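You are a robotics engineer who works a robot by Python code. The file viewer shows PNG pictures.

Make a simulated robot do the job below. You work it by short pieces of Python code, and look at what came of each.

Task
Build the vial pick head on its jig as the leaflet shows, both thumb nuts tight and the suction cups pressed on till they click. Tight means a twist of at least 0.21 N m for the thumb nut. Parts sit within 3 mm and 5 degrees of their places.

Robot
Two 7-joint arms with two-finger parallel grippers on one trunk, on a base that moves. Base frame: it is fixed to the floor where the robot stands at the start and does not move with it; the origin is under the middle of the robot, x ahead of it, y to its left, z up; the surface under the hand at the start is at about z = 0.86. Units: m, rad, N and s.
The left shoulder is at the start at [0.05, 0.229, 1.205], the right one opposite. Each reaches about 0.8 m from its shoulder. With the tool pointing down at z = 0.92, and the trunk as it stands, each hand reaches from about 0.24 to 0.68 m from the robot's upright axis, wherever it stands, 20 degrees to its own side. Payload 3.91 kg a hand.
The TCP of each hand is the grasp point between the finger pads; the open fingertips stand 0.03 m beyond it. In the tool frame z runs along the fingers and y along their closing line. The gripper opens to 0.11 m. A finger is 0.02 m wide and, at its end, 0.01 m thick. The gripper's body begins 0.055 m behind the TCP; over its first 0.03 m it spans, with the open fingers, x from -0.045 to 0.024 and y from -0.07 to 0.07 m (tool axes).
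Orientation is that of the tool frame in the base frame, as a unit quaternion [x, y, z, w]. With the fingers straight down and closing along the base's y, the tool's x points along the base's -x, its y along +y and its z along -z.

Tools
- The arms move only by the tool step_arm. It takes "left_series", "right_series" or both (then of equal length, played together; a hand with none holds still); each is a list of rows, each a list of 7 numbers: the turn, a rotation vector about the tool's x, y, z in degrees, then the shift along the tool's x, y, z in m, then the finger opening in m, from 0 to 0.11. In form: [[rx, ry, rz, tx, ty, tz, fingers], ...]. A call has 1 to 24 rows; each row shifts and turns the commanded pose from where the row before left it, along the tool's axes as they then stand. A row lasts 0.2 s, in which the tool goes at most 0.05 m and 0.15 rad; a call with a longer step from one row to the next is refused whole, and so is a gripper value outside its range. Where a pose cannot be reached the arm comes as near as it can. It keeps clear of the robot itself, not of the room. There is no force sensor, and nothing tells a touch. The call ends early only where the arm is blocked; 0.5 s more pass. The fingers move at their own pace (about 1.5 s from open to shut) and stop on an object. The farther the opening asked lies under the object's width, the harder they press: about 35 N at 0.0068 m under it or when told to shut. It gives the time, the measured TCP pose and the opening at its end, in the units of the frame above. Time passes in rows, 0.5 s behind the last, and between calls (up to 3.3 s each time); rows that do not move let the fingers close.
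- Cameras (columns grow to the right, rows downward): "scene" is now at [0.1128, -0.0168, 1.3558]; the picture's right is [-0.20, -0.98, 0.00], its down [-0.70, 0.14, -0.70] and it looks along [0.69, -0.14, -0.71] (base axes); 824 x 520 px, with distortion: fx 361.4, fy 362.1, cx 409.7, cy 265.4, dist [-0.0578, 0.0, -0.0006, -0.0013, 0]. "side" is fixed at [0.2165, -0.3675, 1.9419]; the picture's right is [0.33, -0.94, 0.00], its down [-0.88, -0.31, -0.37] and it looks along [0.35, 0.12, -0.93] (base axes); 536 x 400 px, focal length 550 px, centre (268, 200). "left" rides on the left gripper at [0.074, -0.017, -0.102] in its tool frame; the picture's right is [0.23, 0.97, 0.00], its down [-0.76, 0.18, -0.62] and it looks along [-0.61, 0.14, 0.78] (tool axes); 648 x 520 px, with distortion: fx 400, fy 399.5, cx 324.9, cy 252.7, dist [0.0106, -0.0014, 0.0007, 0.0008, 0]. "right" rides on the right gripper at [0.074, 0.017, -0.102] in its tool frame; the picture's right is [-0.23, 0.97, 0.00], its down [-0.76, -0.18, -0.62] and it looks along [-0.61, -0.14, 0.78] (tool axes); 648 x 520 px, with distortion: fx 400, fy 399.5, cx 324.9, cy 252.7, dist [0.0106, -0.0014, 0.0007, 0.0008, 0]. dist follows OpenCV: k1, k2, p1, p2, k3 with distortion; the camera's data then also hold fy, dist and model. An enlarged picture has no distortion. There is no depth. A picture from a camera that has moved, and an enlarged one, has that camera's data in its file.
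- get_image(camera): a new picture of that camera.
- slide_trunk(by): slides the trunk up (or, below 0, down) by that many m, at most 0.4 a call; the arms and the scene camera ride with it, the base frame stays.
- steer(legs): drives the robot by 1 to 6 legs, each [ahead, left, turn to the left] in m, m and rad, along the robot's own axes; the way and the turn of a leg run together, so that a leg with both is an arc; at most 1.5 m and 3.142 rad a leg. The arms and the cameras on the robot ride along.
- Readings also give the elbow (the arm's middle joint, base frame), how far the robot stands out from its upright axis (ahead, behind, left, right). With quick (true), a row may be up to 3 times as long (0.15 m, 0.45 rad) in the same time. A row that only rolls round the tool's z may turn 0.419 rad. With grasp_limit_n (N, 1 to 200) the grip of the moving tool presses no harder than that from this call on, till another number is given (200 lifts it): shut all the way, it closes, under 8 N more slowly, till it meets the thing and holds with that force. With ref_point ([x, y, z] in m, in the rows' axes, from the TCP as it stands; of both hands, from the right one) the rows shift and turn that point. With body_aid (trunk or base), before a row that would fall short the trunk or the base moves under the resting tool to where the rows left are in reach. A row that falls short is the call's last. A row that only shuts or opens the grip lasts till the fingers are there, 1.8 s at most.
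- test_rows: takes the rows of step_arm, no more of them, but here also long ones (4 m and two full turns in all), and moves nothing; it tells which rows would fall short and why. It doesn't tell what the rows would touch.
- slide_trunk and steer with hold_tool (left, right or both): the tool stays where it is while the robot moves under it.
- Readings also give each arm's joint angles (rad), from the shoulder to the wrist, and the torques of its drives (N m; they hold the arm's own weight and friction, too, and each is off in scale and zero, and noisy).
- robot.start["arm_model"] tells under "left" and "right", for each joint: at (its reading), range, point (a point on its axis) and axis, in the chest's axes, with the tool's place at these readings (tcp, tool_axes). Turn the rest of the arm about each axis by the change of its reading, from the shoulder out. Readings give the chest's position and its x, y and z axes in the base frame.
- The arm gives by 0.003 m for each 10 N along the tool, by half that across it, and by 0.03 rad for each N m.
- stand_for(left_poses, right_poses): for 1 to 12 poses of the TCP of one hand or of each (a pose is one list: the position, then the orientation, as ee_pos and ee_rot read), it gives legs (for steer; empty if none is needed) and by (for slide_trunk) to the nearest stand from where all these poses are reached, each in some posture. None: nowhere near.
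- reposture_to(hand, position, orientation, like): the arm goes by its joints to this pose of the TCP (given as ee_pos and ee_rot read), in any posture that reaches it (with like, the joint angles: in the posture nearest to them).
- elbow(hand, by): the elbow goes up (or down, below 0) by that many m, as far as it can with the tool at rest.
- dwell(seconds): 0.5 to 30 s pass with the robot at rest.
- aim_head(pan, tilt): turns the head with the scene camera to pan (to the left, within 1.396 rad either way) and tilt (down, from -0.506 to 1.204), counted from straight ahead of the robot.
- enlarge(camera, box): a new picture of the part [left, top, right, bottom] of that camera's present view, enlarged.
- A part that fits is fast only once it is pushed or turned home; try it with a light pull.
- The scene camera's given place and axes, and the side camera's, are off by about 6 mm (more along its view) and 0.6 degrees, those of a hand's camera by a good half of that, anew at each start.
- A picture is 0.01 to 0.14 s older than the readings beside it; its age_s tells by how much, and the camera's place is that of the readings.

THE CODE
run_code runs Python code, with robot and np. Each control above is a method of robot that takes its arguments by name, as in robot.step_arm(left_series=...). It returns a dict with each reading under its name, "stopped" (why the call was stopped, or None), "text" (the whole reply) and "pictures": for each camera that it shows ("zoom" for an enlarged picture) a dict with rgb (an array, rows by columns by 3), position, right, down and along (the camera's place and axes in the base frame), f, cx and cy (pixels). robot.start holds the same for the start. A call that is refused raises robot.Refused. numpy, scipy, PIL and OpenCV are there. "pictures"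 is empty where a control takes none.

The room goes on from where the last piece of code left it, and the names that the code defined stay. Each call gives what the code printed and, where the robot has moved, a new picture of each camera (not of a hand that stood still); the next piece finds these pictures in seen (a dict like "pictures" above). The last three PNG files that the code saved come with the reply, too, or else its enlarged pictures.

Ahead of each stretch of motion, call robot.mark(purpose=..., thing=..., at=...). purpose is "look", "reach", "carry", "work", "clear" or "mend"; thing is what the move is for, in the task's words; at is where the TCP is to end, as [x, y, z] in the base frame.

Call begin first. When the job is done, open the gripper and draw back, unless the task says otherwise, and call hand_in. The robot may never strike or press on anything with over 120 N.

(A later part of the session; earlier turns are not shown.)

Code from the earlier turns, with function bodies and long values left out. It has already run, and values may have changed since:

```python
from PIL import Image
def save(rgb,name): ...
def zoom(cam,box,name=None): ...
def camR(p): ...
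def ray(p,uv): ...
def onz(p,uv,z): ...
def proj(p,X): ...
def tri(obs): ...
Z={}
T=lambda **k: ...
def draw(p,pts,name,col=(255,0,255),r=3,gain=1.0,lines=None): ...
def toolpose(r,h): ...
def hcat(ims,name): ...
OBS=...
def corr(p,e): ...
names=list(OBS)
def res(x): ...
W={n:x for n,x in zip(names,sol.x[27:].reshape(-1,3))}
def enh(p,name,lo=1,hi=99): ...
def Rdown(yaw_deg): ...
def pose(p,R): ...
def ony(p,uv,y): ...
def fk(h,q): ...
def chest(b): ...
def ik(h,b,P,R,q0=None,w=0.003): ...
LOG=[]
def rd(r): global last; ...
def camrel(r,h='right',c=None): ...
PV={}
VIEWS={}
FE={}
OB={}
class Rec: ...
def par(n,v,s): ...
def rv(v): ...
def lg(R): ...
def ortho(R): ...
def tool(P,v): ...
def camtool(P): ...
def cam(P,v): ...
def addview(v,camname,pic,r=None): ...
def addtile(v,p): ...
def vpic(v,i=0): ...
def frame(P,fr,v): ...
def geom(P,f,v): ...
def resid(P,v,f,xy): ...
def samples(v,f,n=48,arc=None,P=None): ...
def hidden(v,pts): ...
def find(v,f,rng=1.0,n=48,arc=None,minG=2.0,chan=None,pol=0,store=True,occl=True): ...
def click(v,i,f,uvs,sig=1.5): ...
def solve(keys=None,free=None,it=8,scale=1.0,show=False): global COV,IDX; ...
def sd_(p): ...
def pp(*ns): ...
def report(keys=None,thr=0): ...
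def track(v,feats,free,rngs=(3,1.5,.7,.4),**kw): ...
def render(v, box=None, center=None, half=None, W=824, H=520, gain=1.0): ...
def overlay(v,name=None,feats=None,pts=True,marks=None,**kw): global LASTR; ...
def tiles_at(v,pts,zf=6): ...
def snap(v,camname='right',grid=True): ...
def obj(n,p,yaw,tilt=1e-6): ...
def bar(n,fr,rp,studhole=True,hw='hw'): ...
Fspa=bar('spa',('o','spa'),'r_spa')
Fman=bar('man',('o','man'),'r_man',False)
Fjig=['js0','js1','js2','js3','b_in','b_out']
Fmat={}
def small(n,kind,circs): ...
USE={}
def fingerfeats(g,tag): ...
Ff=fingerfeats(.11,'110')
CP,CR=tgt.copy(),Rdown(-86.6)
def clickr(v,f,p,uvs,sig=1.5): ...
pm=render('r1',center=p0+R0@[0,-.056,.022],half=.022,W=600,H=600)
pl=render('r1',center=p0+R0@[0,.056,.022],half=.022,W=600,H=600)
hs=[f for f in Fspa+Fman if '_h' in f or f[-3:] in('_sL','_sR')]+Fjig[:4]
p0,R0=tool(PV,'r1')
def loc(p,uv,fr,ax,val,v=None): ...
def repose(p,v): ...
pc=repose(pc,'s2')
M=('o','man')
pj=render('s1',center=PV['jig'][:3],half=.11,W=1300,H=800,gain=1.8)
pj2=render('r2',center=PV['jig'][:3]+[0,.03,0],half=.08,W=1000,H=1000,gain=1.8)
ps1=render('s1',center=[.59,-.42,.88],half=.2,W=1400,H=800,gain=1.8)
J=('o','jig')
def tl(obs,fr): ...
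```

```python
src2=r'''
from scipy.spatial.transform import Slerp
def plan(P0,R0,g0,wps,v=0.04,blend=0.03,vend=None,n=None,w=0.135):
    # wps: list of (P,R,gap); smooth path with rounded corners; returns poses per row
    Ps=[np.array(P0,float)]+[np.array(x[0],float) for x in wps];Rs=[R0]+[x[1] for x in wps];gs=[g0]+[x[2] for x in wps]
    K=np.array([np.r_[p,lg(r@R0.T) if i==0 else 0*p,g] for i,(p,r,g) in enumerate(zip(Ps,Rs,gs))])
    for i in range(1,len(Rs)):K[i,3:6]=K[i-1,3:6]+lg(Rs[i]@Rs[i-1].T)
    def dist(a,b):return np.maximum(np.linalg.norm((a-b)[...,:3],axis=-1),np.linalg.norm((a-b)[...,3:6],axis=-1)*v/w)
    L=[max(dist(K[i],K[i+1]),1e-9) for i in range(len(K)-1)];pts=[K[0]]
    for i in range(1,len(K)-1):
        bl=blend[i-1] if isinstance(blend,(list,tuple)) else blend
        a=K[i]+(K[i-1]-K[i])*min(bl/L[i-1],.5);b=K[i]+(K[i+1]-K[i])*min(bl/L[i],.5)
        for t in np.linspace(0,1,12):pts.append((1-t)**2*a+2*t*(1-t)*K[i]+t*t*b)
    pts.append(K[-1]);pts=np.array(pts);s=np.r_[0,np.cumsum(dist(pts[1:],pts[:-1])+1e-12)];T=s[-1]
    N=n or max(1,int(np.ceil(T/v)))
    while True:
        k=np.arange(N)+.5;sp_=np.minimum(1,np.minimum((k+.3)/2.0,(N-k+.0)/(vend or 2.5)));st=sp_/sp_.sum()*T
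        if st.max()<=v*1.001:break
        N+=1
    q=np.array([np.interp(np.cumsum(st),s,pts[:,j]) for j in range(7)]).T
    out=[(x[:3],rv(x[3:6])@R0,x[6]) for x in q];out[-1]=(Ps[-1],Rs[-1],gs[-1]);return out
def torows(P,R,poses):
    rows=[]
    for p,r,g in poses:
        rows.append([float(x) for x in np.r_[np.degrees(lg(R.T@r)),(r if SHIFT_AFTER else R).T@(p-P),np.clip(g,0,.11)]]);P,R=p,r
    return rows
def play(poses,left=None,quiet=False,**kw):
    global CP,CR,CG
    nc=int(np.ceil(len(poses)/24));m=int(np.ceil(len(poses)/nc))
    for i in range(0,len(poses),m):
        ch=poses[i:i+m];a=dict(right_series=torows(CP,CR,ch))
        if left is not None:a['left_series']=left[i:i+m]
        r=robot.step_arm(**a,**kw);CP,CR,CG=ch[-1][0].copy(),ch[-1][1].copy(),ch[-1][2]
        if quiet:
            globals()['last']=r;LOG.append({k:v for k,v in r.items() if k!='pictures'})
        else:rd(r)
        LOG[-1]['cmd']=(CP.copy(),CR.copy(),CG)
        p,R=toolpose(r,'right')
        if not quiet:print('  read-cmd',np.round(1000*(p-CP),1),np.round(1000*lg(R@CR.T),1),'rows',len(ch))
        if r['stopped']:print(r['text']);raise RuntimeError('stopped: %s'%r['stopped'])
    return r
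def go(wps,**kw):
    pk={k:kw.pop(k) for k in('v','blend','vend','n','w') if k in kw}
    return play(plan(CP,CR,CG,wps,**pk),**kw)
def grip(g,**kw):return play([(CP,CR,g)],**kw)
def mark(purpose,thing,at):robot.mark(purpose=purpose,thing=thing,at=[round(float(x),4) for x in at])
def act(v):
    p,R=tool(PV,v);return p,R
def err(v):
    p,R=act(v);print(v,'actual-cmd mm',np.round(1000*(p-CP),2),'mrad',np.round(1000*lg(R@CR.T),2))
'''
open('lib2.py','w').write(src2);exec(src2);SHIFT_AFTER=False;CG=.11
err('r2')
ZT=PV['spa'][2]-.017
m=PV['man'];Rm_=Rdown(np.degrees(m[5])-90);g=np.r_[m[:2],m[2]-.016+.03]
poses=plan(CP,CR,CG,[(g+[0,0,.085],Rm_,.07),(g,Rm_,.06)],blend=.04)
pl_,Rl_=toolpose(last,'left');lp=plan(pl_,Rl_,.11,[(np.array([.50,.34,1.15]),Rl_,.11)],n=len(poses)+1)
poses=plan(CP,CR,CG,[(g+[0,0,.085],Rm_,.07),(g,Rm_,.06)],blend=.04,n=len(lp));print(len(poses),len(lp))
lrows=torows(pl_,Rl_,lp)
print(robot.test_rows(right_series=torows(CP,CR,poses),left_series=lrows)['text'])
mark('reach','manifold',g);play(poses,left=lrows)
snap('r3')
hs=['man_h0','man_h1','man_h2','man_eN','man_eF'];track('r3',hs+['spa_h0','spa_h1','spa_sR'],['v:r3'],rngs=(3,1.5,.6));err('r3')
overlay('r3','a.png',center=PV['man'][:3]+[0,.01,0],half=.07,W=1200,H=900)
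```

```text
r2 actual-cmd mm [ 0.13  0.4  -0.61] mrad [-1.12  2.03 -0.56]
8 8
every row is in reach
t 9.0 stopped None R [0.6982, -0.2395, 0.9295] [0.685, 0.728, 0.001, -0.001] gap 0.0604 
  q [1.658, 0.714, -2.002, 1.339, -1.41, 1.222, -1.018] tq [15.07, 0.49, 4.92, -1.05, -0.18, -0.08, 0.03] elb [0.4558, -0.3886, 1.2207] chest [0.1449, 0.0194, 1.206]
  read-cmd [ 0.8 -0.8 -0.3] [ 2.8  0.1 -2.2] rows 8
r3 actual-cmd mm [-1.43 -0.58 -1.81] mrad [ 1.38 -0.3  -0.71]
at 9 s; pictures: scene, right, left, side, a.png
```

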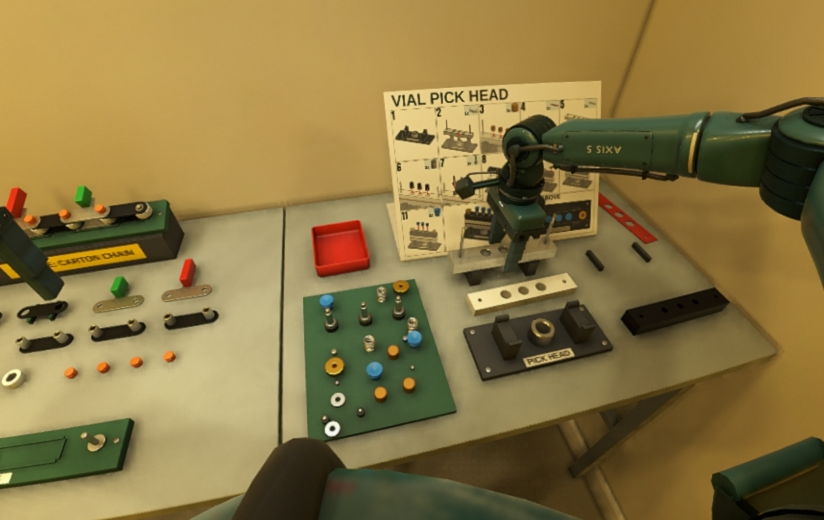

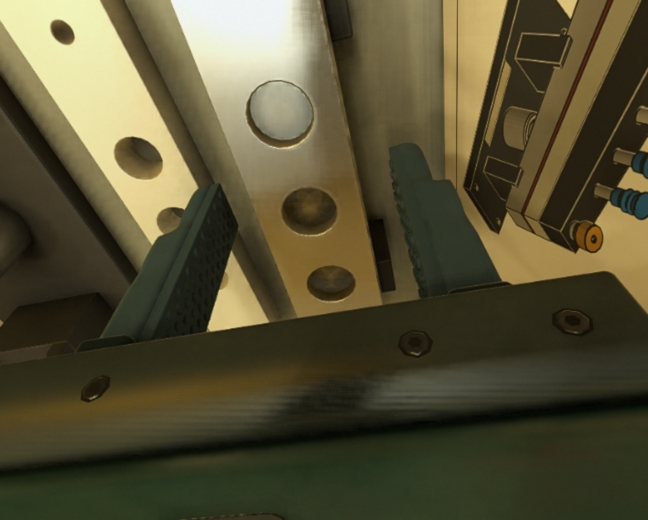

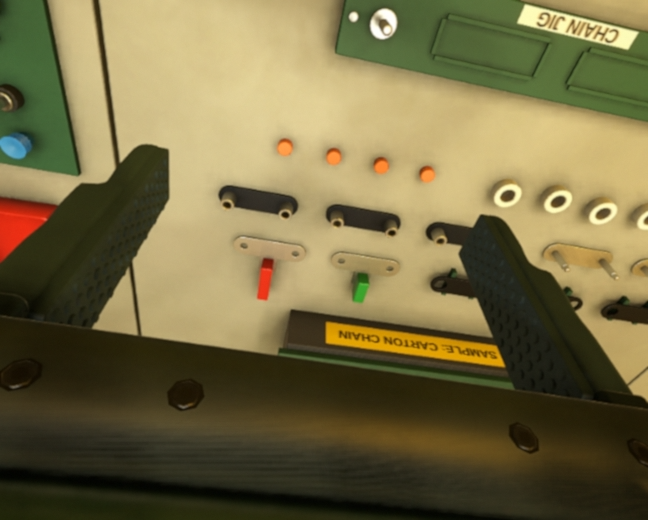

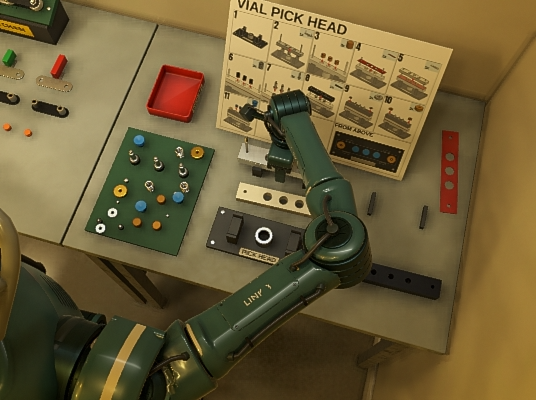

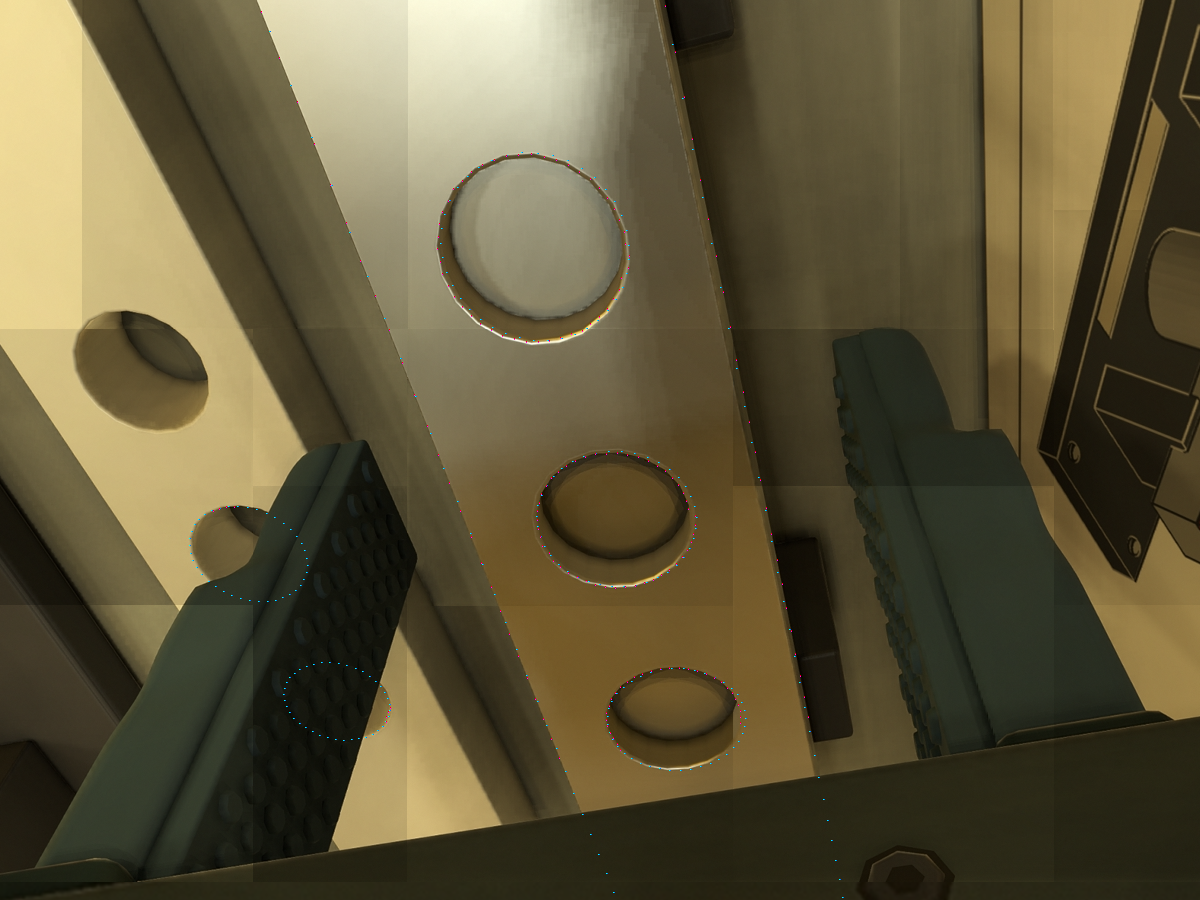

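```python
for f in ['spa_h2','spa_sL','spa_eN','spa_eF']:find('r3',f,.8)
solve(scale=2);solve();report([k for k in OB if k[0]=='r3']);pp('mount','fg','jig','man','v:r0','v:r1','v:r2','v:r3');err('r3')
for v in('r0','r1','r2','r3'):
    p1,R1,p2,R2=VIEWS[v]['both'];p,R=tool(PV,v);print(v,np.round(1000*(p1-p),2),np.round(1000*(p2-p),2),np.round(1000*lg(R1@R.T),1),np.round(1000*lg(R2@R.T),1))
p,R=tool(PV,'r3');print('man in tool',np.round(1000*R.T@(PV['man'][:3]-p),2))
```

```text
r3/man_h0 n30 1.4 in66%; r3/man_h1 n48 2.2 in45%; r3/man_h2 n48 4.0 in25%; r3/man_eN n27 0.3 in100%; r3/man_eF n25 9.5 in0%; r3/spa_h1 n4 0.3 in100%; r3/spa_h0 n4 2.6 in50%; r3/spa_h2 n48 0.5 in100%; r3/spa_sL n34 1.0 in73%; r3/spa_eN n15 1.1 in100%; r3/spa_eF n27 0.4 in100%; 
mount [ 6.46  0.8   1.16  2.48 -3.25 -5.29] +- [0.17 0.43 0.83 0.82 1.01 0.77]
fg [ 9.85  1.29 29.72] +- [0.1  0.28 0.66]
jig [ 537.53 -248.86  900.54    0.      0.     62.88] +- [0.29 0.35 0.89 0.   0.   1.13]
man [ 697.62 -238.84  915.85    0.      0.     62.37] +- [0.29 0.38 0.89 0.   0.   1.15]
v:r0 [-0.21 -0.02 -0.    1.08  0.56  0.07] +- [0.36 0.35 0.29 0.87 0.95 0.74]
v:r1 [ 0.08  0.68  0.11  1.07 -1.73 -0.69] +- [0.36 0.3  0.26 0.84 0.95 0.74]
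v:r2 [ 0.41 -0.73  0.7   1.87 -0.17 -0.57] +- [0.34 0.3  0.27 0.88 0.87 0.74]
v:r3 [-0.34  0.09 -0.68 -0.2   2.45  1.46] +- [0.33 0.3  0.27 0.94 0.92 0.78]
r3 actual-cmd mm [-0.83 -0.12 -0.61] mrad [ 3.61  3.09 -1.37]
r0 [-0.22 -0.61 -0.16] [0.64 0.66 0.17] [-1.1 -1.4 -0.5] [-1.1  0.2  0.4]
r1 [ 0.07 -0.65 -0.08] [-0.22 -0.71 -0.14] [-1.9  1.5  1.3] [-0.2  2.   0.1]
r2 [-0.32  0.54 -0.22] [-0.5   0.91 -1.19] [-3.3 -0.2  1.1] [-0.4  0.5  0.1]
r3 [ 1.64 -0.73  0.3 ] [-0.97  0.55  1.06] [-0.8 -3.  -0.9] [ 1.2 -1.9 -2.1]
man in tool [-0.18  1.09 13.35]
at 9 s; pictures: none, as the robot has not moved
```

```python
par('lab',[-.029,-.043,.040,-.028],.0005)
FE['lab_F']=('line',J,lambda P:((P['lab'][0],-P['lab'][2],P['lab'][3]),(P['lab'][0],P['lab'][2],P['lab'][3])))
FE['lab_N']=('line',J,lambda P:((P['lab'][1],-P['lab'][2],P['lab'][3]),(P['lab'][1],P['lab'][2],P['lab'][3])))
FE['lab_L']=('line',J,lambda P:((P['lab'][0],P['lab'][2],P['lab'][3]),(P['lab'][1],P['lab'][2],P['lab'][3])))
FE['lab_R']=('line',J,lambda P:((P['lab'][0],-P['lab'][2],P['lab'][3]),(P['lab'][1],-P['lab'][2],P['lab'][3])))
Flab=['lab_F','lab_N','lab_L','lab_R']
for v in('r0','r2','s0','s1'):
    for f in Flab:find(v,f,.5,n=24)
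for k in list(OB):
    if k[1].startswith('man_e') or k[1].startswith('man_st') or (k[0]=='r3' and k[1].startswith('man')):OB.pop(k)
solve(scale=2);solve();pp('lab','mount','jig','spa','man');err('r3')
p,R=tool(PV,'r3');mt=R.T@(PV['man'][:3]-p);print(mt)
g=CP+CR@np.array([0,mt[1],0]);mark('reach','manifold',g)
play([(g,CR,.045),(g,CR,0.0),(g,CR,0.0),(g,CR,0.0),(g,CR,0.0)])
```

```text
lab [-28.91 -43.14  40.12 -27.93] +- [0.04 0.05 0.02 0.1 ]
mount [ 6.45  0.82  1.61  2.88 -3.36 -5.34] +- [0.18 0.44 0.84 0.92 1.03 0.77]
jig [ 537.48 -249.16  900.25    0.      0.     62.86] +- [0.3  0.35 0.89 0.   0.   1.14]
spa [ 629.93 -259.35  877.77    0.      0.     98.28] +- [0.29 0.36 0.89 0.   0.   1.14]
man [ 697.27 -239.08  915.67    0.      0.     63.25] +- [0.29 0.39 0.9  0.   0.   1.46]
r3 actual-cmd mm [-0.73 -0.08 -0.08] mrad [ 4.15  2.45 -1.32]
[-0.0004  0.0006  0.0141]
t 10.6 stopped None R [0.6983, -0.2376, 0.9305] [0.685, 0.728, 0.001, -0.001] gap 0.0359 
  q [1.656, 0.71, -2.0, 1.332, -1.408, 1.223, -1.019] tq [15.2, 0.35, 5.06, -1.07, -0.18, -0.01, 0.0] elb [0.4547, -0.3828, 1.2175] chest [0.145, 0.0195, 1.206]
  read-cmd [0.3 1.  0.7] [ 2.8  0.1 -2.2] rows 5
at 11 s; pictures: scene, right, side
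```

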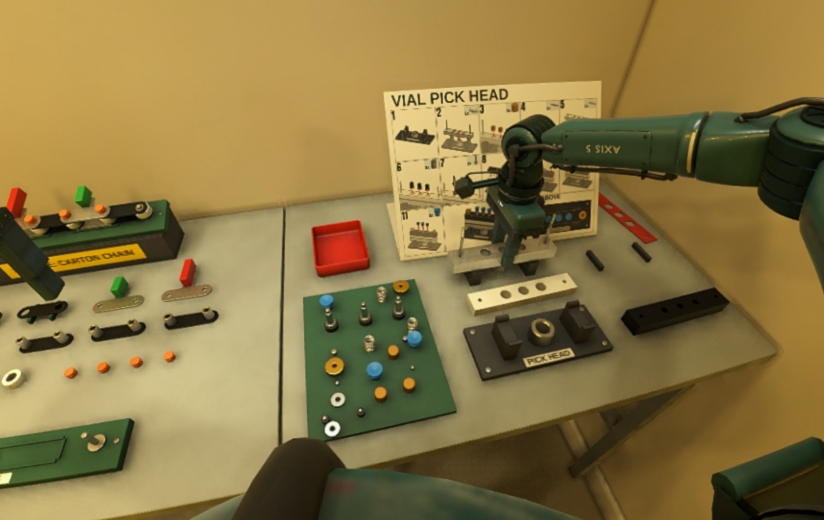

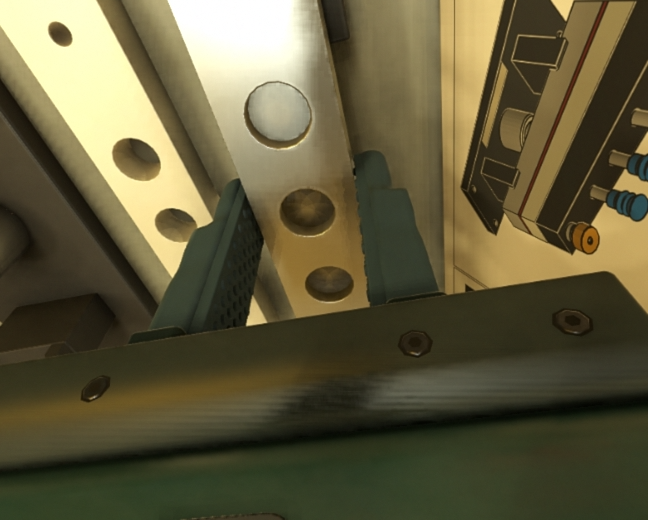

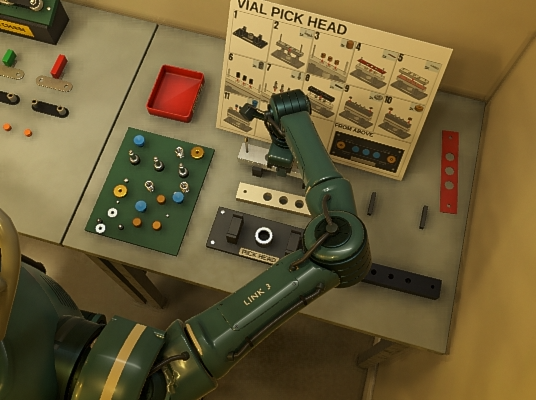

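```python
j=PV['jig'];RJ=Rdown(np.degrees(j[5])-90)
h=np.r_[j[:2],j[2]+.005+.065]
mark('carry','manifold',np.r_[j[:2],j[2]+.028+.014])
go([(CP+[0,0,.062],CR,0),(h+[0,0,.022],RJ,0),(h,RJ,0)],blend=[.025,.02],v=.035)
snap('r4');snap('s4','scene');tiles_at('s4',[j[:3],j[:3]+[0,.07,.03],j[:3]+[0,-.07,.03],j[:3]+[-.03,.09,-.02],j[:3]+[-.03,-.09,-.02]])
par('manT',[0.0004,0,-.014,0,0,np.pi/2],[.002,.001,.002,.02,.02,.02])
Fm2=bar('manT',('t','manT'),'r_man',False)
def vis(v,fs,minn=10):return [f for f in fs if find(v,f,1,store=False)>=minn]
bg=['spa_h0','spa_h1','spa_h2','spa_sL','spa_sR','spa_eF','spa_eN','lab_N','lab_F','lab_L']
overlay('r4','a.png',feats=bg+Fjig+Fm2,box=0,gain=1.3);overlay('s4','b.png',feats=Fjig+Flab,center=j[:3]+[0,0,.03],half=.13,W=1300,H=900,gain=1.4)
```

```text
t 12.8 stopped None R [0.5384, -0.2496, 0.9694] [0.685, 0.728, 0.001, -0.001] gap 0.0359 
  q [1.864, 1.136, -2.077, 2.086, -1.578, 1.3, -0.677] tq [10.73, -2.36, 5.96, -0.54, -0.14, -0.07, -0.06] elb [0.3539, -0.4747, 1.2405] chest [0.1436, 0.0205, 1.2075]
  read-cmd [ 0.9 -0.4 -0.9] [ 2.8  0.1 -2. ] rows 9
at 13 s; pictures: scene, right, side, a.png, b.png
```

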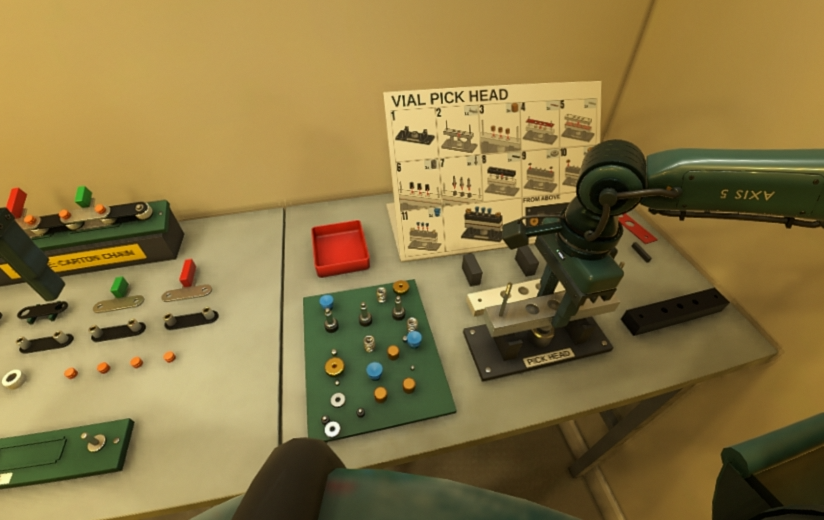

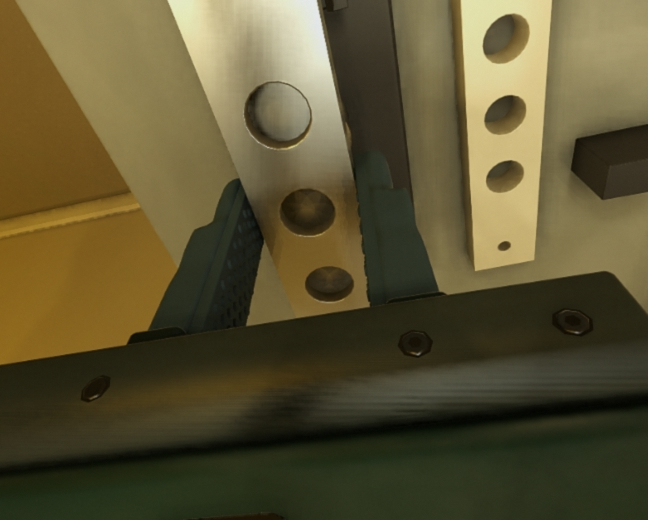

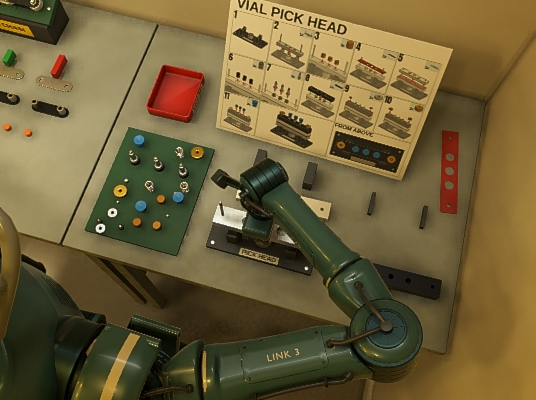

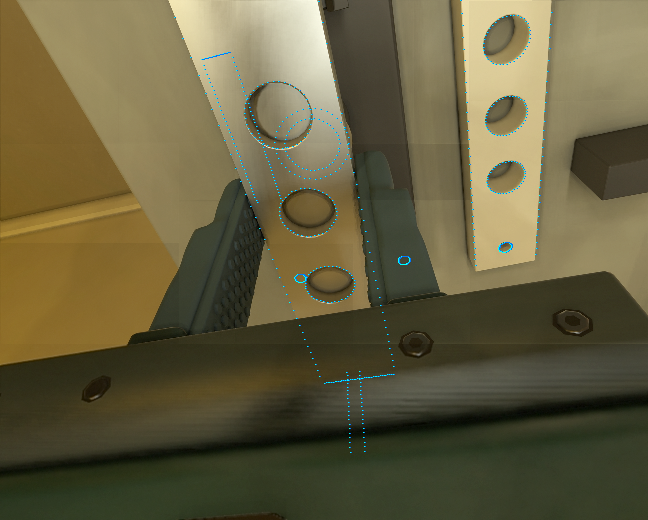

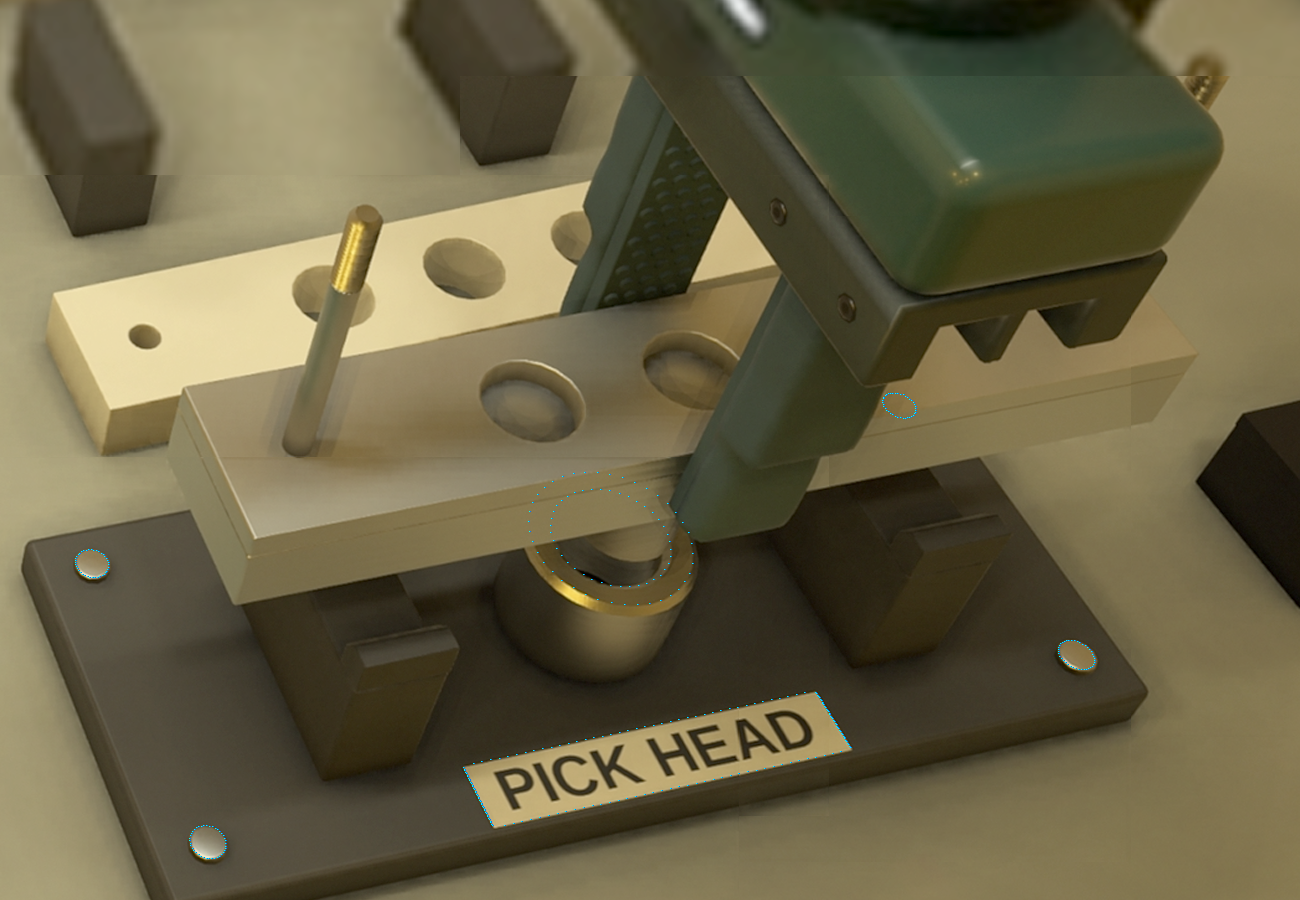

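```python
def tool(P,v):
    v=VIEWS[v].get('toolview',v);V=VIEWS[v];d=P['v:'+v];return V['p']+d[:3],rv(d[3:])@V['R']
VIEWS['s4']['toolview']='r4'
track('r4',['spa_h0','spa_h1','spa_h2','spa_sR','spa_eF','spa_eR'],['v:r4'],rngs=(2,1,.5))
track('s4',['js0','js1','js3','spa_sL','spa_h1']+Flab,['v:s4'],rngs=(1,.5))
par('r_manc',.0098,.0003);par('hwc',[.0178,.0978],.0003)
Fm2=bar('manT',('t','manT'),'r_manc',False,hw='hwc')
track('r4',['manT_h0','manT_h1','manT_h2','manT_eN','manT_eF'],['manT','r_manc','hwc'],rngs=(1.5,.8,.5))
for f,k in {'manT_h2':{},'manT_stL':{},'manT_eL':{},'manT_h1':dict(arc=(120,330))}.items():find('s4',f,.8,**k)
solve(scale=2);solve();report([k for k in OB if k[0] in('r4','s4')]);pp('manT','mount','jig');err('r4')
def rel(fr,v,to):
    p,R=frame(PV,fr,v);t,Rt=frame(PV,to,v);return Rt.T@(p-t),lg(Rt.T@R)
print('man rel jig',[np.round(1000*x,2) for x in rel(('t','manT'),'r4',J)])
overlay('r4','a.png',center=CP+[0,.01,-.014],half=.06,W=1000,H=900,gain=1.3);overlay('s4','b.png',center=j[:3]+[0,.03,.05],half=.08,W=1200,H=900,gain=1.4)
```

```text
r4/spa_h0 n48 0.6 in100%; r4/spa_h1 n48 0.5 in100%; r4/spa_h2 n48 0.6 in97%; r4/spa_sR n48 0.3 in100%; r4/spa_eF n35 0.8 in100%; r4/spa_eR n48 0.2 in100%; s4/js0 n48 0.5 in100%; s4/js1 n48 0.6 in100%; s4/js3 n48 0.8 in100%; s4/spa_sL n48 0.2 in100%; s4/spa_h1 n48 0.2 in100%; s4/lab_F n48 0.1 in100%; s4/lab_N n48 0.1 in100%; s4/lab_L n48 0.1 in100%; s4/lab_R n48 0.1 in100%; r4/manT_h0 n33 0.7 in75%; r4/manT_h1 n48 1.3 in64%; r4/manT_h2 n48 1.7 in58%; r4/manT_eN n27 0.4 in100%; r4/manT_eF n13 0.1 in100%; s4/manT_h2 n48 0.5 in100%; s4/manT_stL n48 0.2 in91%; s4/manT_eL n48 0.1 in100%; s4/manT_h1 n27 0.4 in92%; 
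manT [   0.83    0.03  -14.14   -4.93   -2.36 1571.79] +- [0.31 0.11 0.77 3.22 1.88 1.09]
mount [ 6.35  0.85  1.69  3.   -2.84 -5.19] +- [0.17 0.41 0.73 0.8  0.97 0.76]
jig [ 537.53 -249.16  900.09    0.      0.     62.81] +- [0.25 0.33 0.8  0.   0.   1.09]
r4 actual-cmd mm [ 0.05 -0.54 -0.8 ] mrad [ 3.22 -1.83 -2.18]
man rel jig [array([ 0.02, -1.33, 55.22]), array([ 0.75,  2.9 , -1.14])]
at 13 s; pictures: a.png, b.png
```

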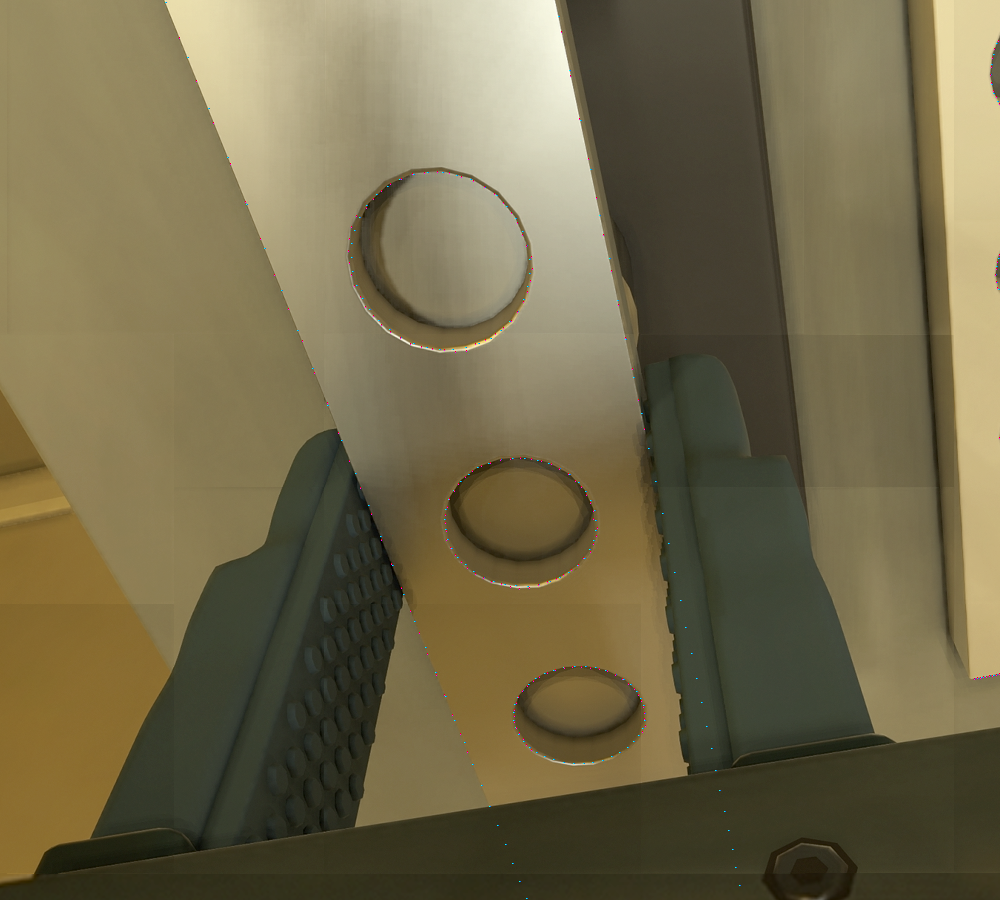

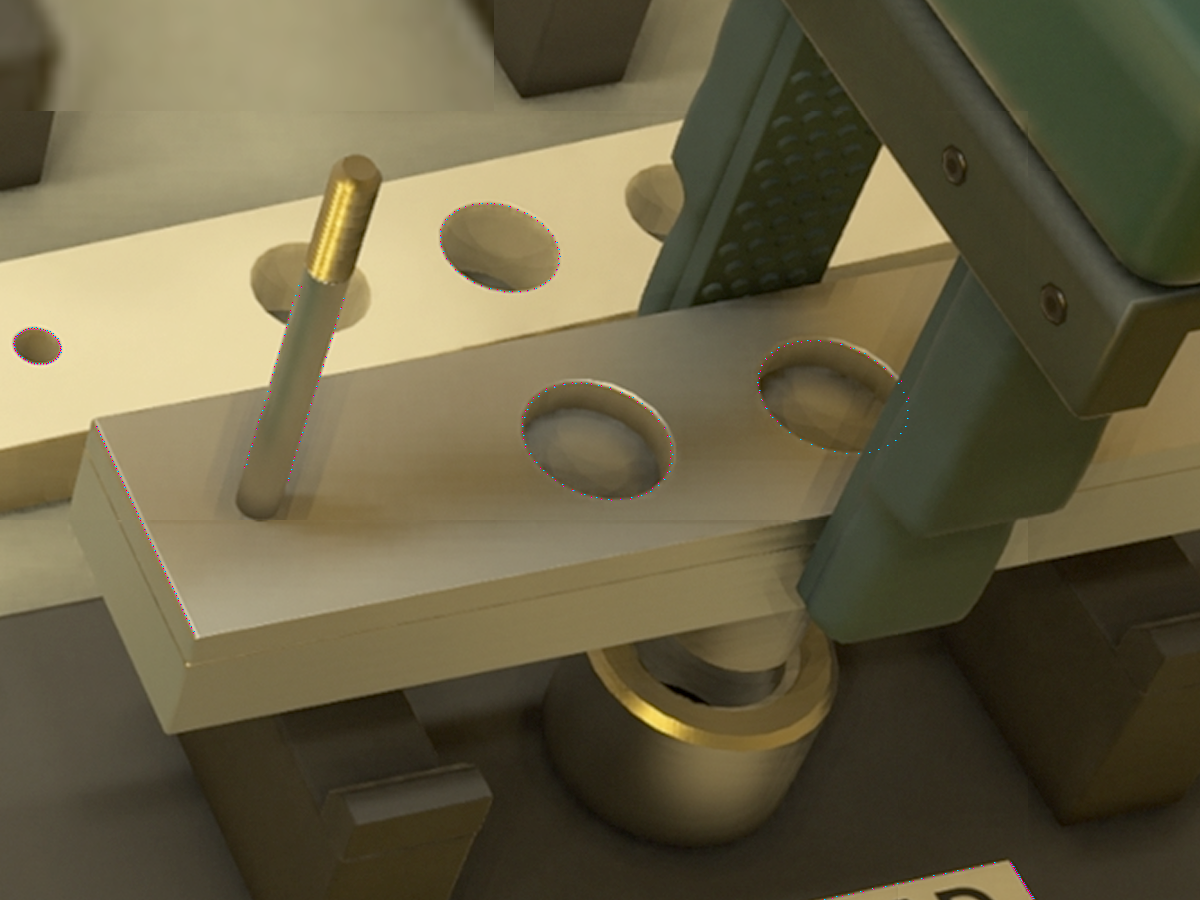

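```python
def correction(fr,v,to,target,yaw=True,tilt=True):
    # command pose that puts frame fr at 'target' (in frame 'to'), upright
    p,R=frame(PV,fr,v);t,Rt=frame(PV,to,v);w=lg(Rt@R.T)*np.array([tilt,tilt,yaw]);D=rv(w);pa,Ra=tool(PV,v)
    new=t+Rt@np.array(target)+D@(pa-p);return CP+(new-pa),D@CR
P1,R1=correction(('t','manT'),'r4',J,[0,0,.0535],tilt=False)
mark('carry','manifold',P1-[0,0,.0258])
go([(P1,R1,0),(P1-[0,0,.0258],R1,0)],v=.008,blend=.001)
snap('r5');track('r5',['spa_h0','spa_h1','spa_h2','spa_sR','spa_eF','spa_eR'],['v:r5'],rngs=(2,1,.5));err('r5')
par('manT5',PV['manT'],[.002,.001,.002,.02,.02,.02]);bar('manT5',('t','manT5'),'r_manc',False,hw='hwc')
track('r5',['manT5_h0','manT5_h1','manT5_h2','manT5_eN','manT5_eF'],['manT5'],rngs=(1.5,.8,.5));pp('manT5')
print('man rel jig',[np.round(1000*x,2) for x in rel(('t','manT5'),'r5',J)])
zoom('scene',[470,280,610,370],'a.png')
```

```text
t 14.2 stopped None R [0.5388, -0.2484, 0.9442] [0.685, 0.728, 0.001, -0.001] gap 0.0359 
  q [1.798, 1.115, -2.094, 2.066, -1.634, 1.241, -0.661] tq [9.37, -1.65, 5.12, -0.26, -0.41, -0.13, 0.07] elb [0.3625, -0.4721, 1.2336] chest [0.1434, 0.0206, 1.2076]
  read-cmd [ 1.4 -0.6  1.5] [ 2.8  0.1 -3.2] rows 6
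r5 actual-cmd mm [ 0.44 -0.34  0.13] mrad [ 4.22 -0.11 -1.85]
manT5 [   0.81    0.04  -14.12  -10.43   -2.96 1572.13] +- [0.05 0.02 0.09 4.14 1.46 0.43]
man rel jig [array([ 0.39,  0.21, 28.65]), array([ 1.26, 10.05,  0.69])]
at 14 s; pictures: scene, right, side, a.png
```

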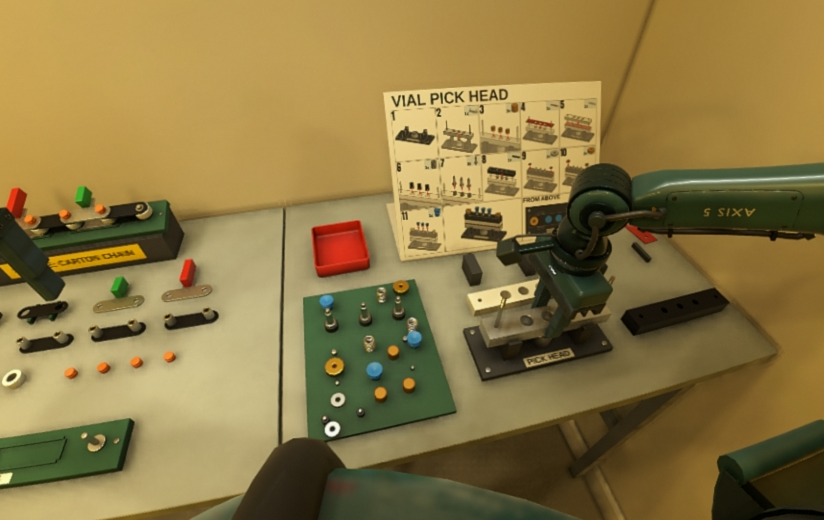

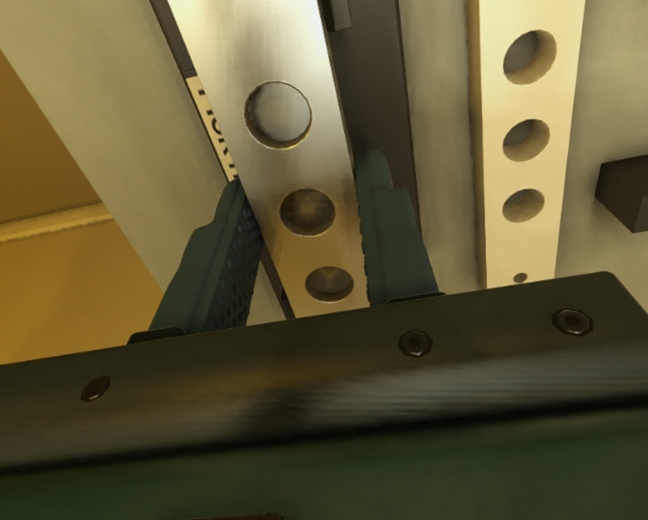

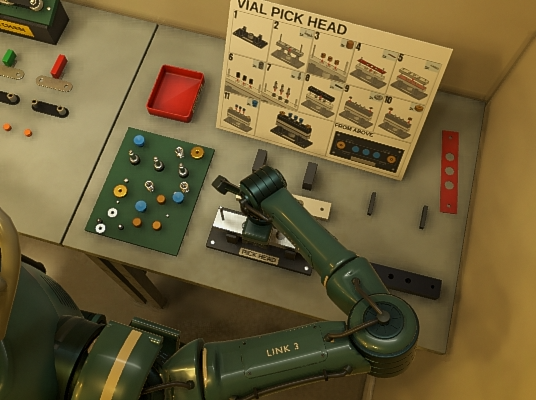

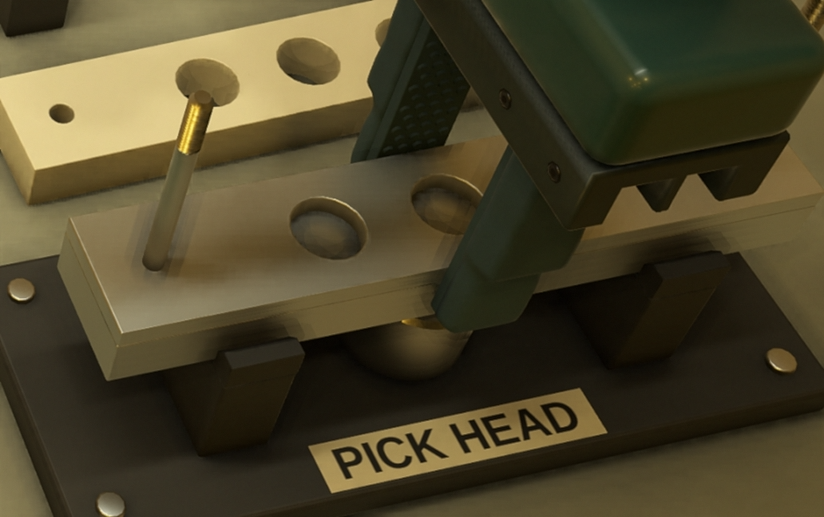

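```python
A_=repose(Z['sc_mat'],'s0');B_=repose(Z['sd_mat'],'d0')
for n,a,b in[('pA',(283,237),(201,173)),('pB',(292,320),(175,234)),('pC',(509,195),(340,208)),('pD',(530,272),(318,273)),('pE',(361,389),(184,304)),('pF',(250,412),(123,287))]:
    W[n],e=tri([(A_,a),(B_,b)]);print(n,W[n],e)
for n in names:
    if 'sc_mat' in OBS[n]:W[n],e=tri([(A_,OBS[n]['sc_mat']),(B_,OBS[n]['sd_mat'])]);print(n,W[n],[float(x) for x in e],PV.get(n))
pp('filt','cup','wash')
ZM=np.mean([W[k][2] for k in('matA','matB','matC','matD')]);print(ZM)
SHP={'filt':[(.009,.017)],'cup':[(.011,.024)],'spr':[(.0085,.0235)],'stem':[(.011,.0125),(.0085,.016),(.005,.047)],'nut':[(.0145,.0155)],'washer':[(.01,.006)],'pA':[(.0042,.009)],'pC':[(.0042,.009)],'pB':[(.003,.007)],'pD':[(.003,.007)],'pE':[(.006,.013)],'pF':[(.006,.013)]}
ITEMS={n:n.rstrip('123') for n in W if n.rstrip('123') in SHP}
GONE=set()
def clearance(n,yaw,tip,op,gone,off=(0,0)):
    R=Rdown(yaw)[:2,:2];c=W[n][:2]+R@np.array(off);best=(1,None)
    for m,k in ITEMS.items():
        if m==n:continue
        shp=SHP[k]
        if m in gone:
            if k!='stem':continue
            shp=shp[:1]
        q=np.abs(R.T@(W[m][:2]-c))
        for r,hh in shp:
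            if hh<tip-.001:continue
            th=.0115 if hh<tip+.014 else .017
            dx=max(q[0]-.0105,0);dy=max(q[1]-(op/2+th),op/2-q[1],0);d=np.hypot(dx,dy)-r
            if d<best[0]:best=(d,m)
    return best
gone=set()
for n,tip,op in[('filt2',.007,.028),('filt1',.007,.028),('filt3',.007,.028),('spr1',.012,.027),('spr2',.012,.027),('spr3',.012,.027),('stem3',.02,.022),('stem2',.02,.022),('stem1',.02,.022),('washer1',.001,.03),('washer2',.001,.03),('nut1',.004,.04),('nut2',.004,.04),('cup1',.006,.032),('cup2',.006,.032),('cup3',.006,.032)]:
    print(n,' '.join('%d:%.0f'%(y,1000*clearance(n,y,tip,op,gone)[0]) for y in(0,-15,-30,-45,-60,-75,-86,-100,-115,-130,-145,-160)));gone.add(n)
```

```text
pA [0.5624 0.0678 0.8749] [np.float64(0.6), np.float64(0.6)]
pB [0.5119 0.0647 0.8736] [np.float64(0.1), np.float64(0.1)]
pC [ 0.5706 -0.041   0.8744] [np.float64(0.7), np.float64(0.7)]
pD [ 0.5191 -0.0453  0.8739] [np.float64(0.0), np.float64(0.0)]
pE [0.4646 0.0347 0.8772] [np.float64(0.4), np.float64(0.4)]
pF [0.4616 0.0813 0.8774] [np.float64(0.5), np.float64(0.5)]
washer1 [0.4878 0.0649 0.8718] [0.2, 0.2] [0.4872 0.0648]
washer2 [0.4478 0.0728 0.8734] [0.3, 0.3] [0.4481 0.0732]
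nut1 [0.5344 0.0668 0.8823] [0.1, 0.1] None
nut2 [ 0.6713 -0.0499  0.8819] [0.0, 0.0] None
filt1 [0.4827 0.0048 0.8837] [0.7, 0.7] [0.4831 0.0064]
filt2 [ 0.4896 -0.0357  0.8844] [0.5, 0.5] [ 0.4904 -0.0343]
filt3 [ 0.5451 -0.0206  0.8842] [0.5, 0.5] [ 0.5463 -0.0195]
stem1 [0.6131 0.071  0.9132] [0.3, 0.3] None
stem2 [0.6164 0.0161 0.9131] [0.3, 0.3] None
stem3 [ 0.6193 -0.039   0.9136] [0.7, 0.7] None
cup1 [0.5154 0.0098 0.8908] [0.1, 0.1] [0.5161 0.0101]
cup2 [ 0.5585 -0.0543  0.8905] [0.4, 0.4] [ 0.5596 -0.0542]
cup3 [0.6518 0.0763 0.8903] [0.0, 0.0] [0.6532 0.0769]
spr1 [0.5645 0.0131 0.8913] [0.0, 0.0] None
spr2 [ 0.5881 -0.0562  0.8898] [0.2, 0.2] None
spr3 [ 0.6585 -0.0144  0.89  ] [0.1, 0.1] None
peg [ 0.5191 -0.0453  0.8739] [0.0, 0.0] None
matA [0.6847 0.1207 0.8666] [0.0, 0.0] None
matB [0.4356 0.1044 0.8659] [0.2, 0.2] None
matC [ 0.6964 -0.0783  0.8669] [0.3, 0.3] None
matD [ 0.4493 -0.0946  0.8648] [0.2, 0.2] None
filt [882.84   8.11] +- [0 0]
cup [889.86  11.03] +- [0 0]
wash [872.56   3.79   9.6 ] +- [0 0 0]
0.8660520841499664
filt2 0:6 -15:5 -30:8 -45:9 -60:9 -75:3 -86:0 -100:2 -115:2 -130:0 -145:5 -160:6
filt1 0:3 -15:9 -30:4 -45:-2 -60:-9 -75:-9 -86:-9 -100:-11 -115:-3 -130:2 -145:3 -160:3
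filt3 0:-7 -15:-2 -30:-1 -45:-2 -60:1 -75:6 -86:7 -100:2 -115:-1 -130:-4 -145:-7 -160:-6
spr1 0:20 -15:23 -30:19 -45:14 -60:11 -75:12 -86:13 -100:12 -115:11 -130:15 -145:21 -160:21
spr2 0:10 -15:4 -30:-1 -45:-2 -60:-5 -75:-8 -86:-7 -100:-7 -115:-8 -130:-4 -145:2 -160:6
spr3 0:-4 -15:-2 -30:4 -45:9 -60:10 -75:8 -86:8 -100:8 -115:2 -130:-3 -145:-3 -160:-2
stem3 0:22 -15:20 -30:22 -45:27 -60:27 -75:29 -86:28 -100:27 -115:28 -130:26 -145:22 -160:20
stem2 0:22 -15:20 -30:22 -45:27 -60:34 -75:36 -86:39 -100:38 -115:33 -130:26 -145:21 -160:20
stem1 0:18 -15:15 -30:9 -45:5 -60:3 -75:5 -86:5 -100:4 -115:4 -130:8 -145:13 -160:17
washer1 0:7 -15:4 -30:5 -45:4 -60:-1 -75:-3 -86:-3 -100:-4 -115:-3 -130:-2 -145:-4 -160:2
washer2 0:1 -15:-3 -30:-5 -45:-6 -60:-6 -75:-6 -86:-5 -100:-3 -115:1 -130:5 -145:8 -160:7
nut1 0:11 -15:12 -30:8 -45:2 -60:-3 -75:-4 -86:-4 -100:-4 -115:-2 -130:4 -145:10 -160:15
nut2 0:31 -15:35 -30:29 -45:23 -60:15 -75:10 -86:9 -100:11 -115:9 -130:10 -145:16 -160:24
cup1 0:24 -15:23 -30:24 -45:29 -60:31 -75:25 -86:22 -100:21 -115:23 -130:22 -145:22 -160:23
cup2 0:-1 -15:-4 -30:-4 -45:-4 -60:-4 -75:-3 -86:-1 -100:4 -115:8 -130:9 -145:10 -160:5
cup3 0:19 -15:15 -30:9 -45:3 -60:-1 -75:0 -86:0 -100:-1 -115:1 -130:7 -145:13 -160:18
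at 14 s; pictures: none, as the robot has not moved
```

```python
for n in Fmat:
    k=n.rstrip('io') if n.startswith('washer') else n
    W[k][:2]=PV[k]
ZM=0.8660;ZSAFE=1.045
mark('clear','manifold',CP+[0,0,.1]);grip(.05,quiet=True)
hv=np.r_[PV['filt3'],.945];mark('reach','filter',np.r_[PV['filt3'],ZM+.037])
go([(np.r_[CP[:2],1.05],RJ,.05),(np.r_[hv[:2],1.05],RJ,.028),(hv,RJ,.028)],blend=[.035,.06],v=.045)
snap('r6');snap('s6','scene');tiles_at('s6',[j[:3]+[0,0,.02],j[:3]+[0,.07,.05],j[:3]+[0,-.07,.05],j[:3]+[-.03,.09,-.02],j[:3]+[-.03,-.09,-.02],j[:3]+[-.03,0,-.02]])
track('r6',['filt3','cup2'],['v:r6'],rngs=(2,1,.5));err('r6')
obj('ma',j[:3]+[0,0,.028],np.degrees(j[5]));Fma=bar('ma',('o','ma'),'r_manc',False,hw='hwc')
track('s6',['js0','js1','js3','spa_sL']+Flab,['v:s6'],rngs=(1.5,.7,.5));track('s6',['ma_h0','ma_h1','ma_h2','ma_stL','ma_stR'],['ma'],rngs=(1.5,.7,.5));pp('ma','jig')
overlay('r6','a.png',center=np.r_[PV['filt3'],.88]+[0,-.01,0],half=.08,W=1200,H=900,gain=1.3);overlay('s6','b.png',center=j[:3]+[0,0,.04],half=.13,W=1300,H=900,gain=1.4)
```

```text
t 17.4 stopped None R [0.5469, -0.0183, 0.9452] [0.685, 0.729, -0.002, 0.0] gap 0.0284 
  q [1.759, 0.368, -2.009, 1.85, -1.492, 1.176, -0.171] tq [13.26, 0.84, 5.14, -0.7, -0.14, -0.06, -0.06] elb [0.499, -0.292, 1.2489] chest [0.1441, 0.0215, 1.2022]
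  read-cmd [0.6 1.2 0.2] [-2.9  2.7 -0.6] rows 11
r6 actual-cmd mm [-0.23  1.23 -0.81] mrad [-3.56  2.95 -0.34]
ma [ 537.43 -248.26  929.14    0.      0.     65.28] +- [0.33 0.28 0.49 0.   0.   1.23]
jig [ 537.53 -249.16  900.09    0.      0.     62.81] +- [0 0 0 0 0 0]
at 17 s; pictures: scene, right, side, a.png, b.png
```

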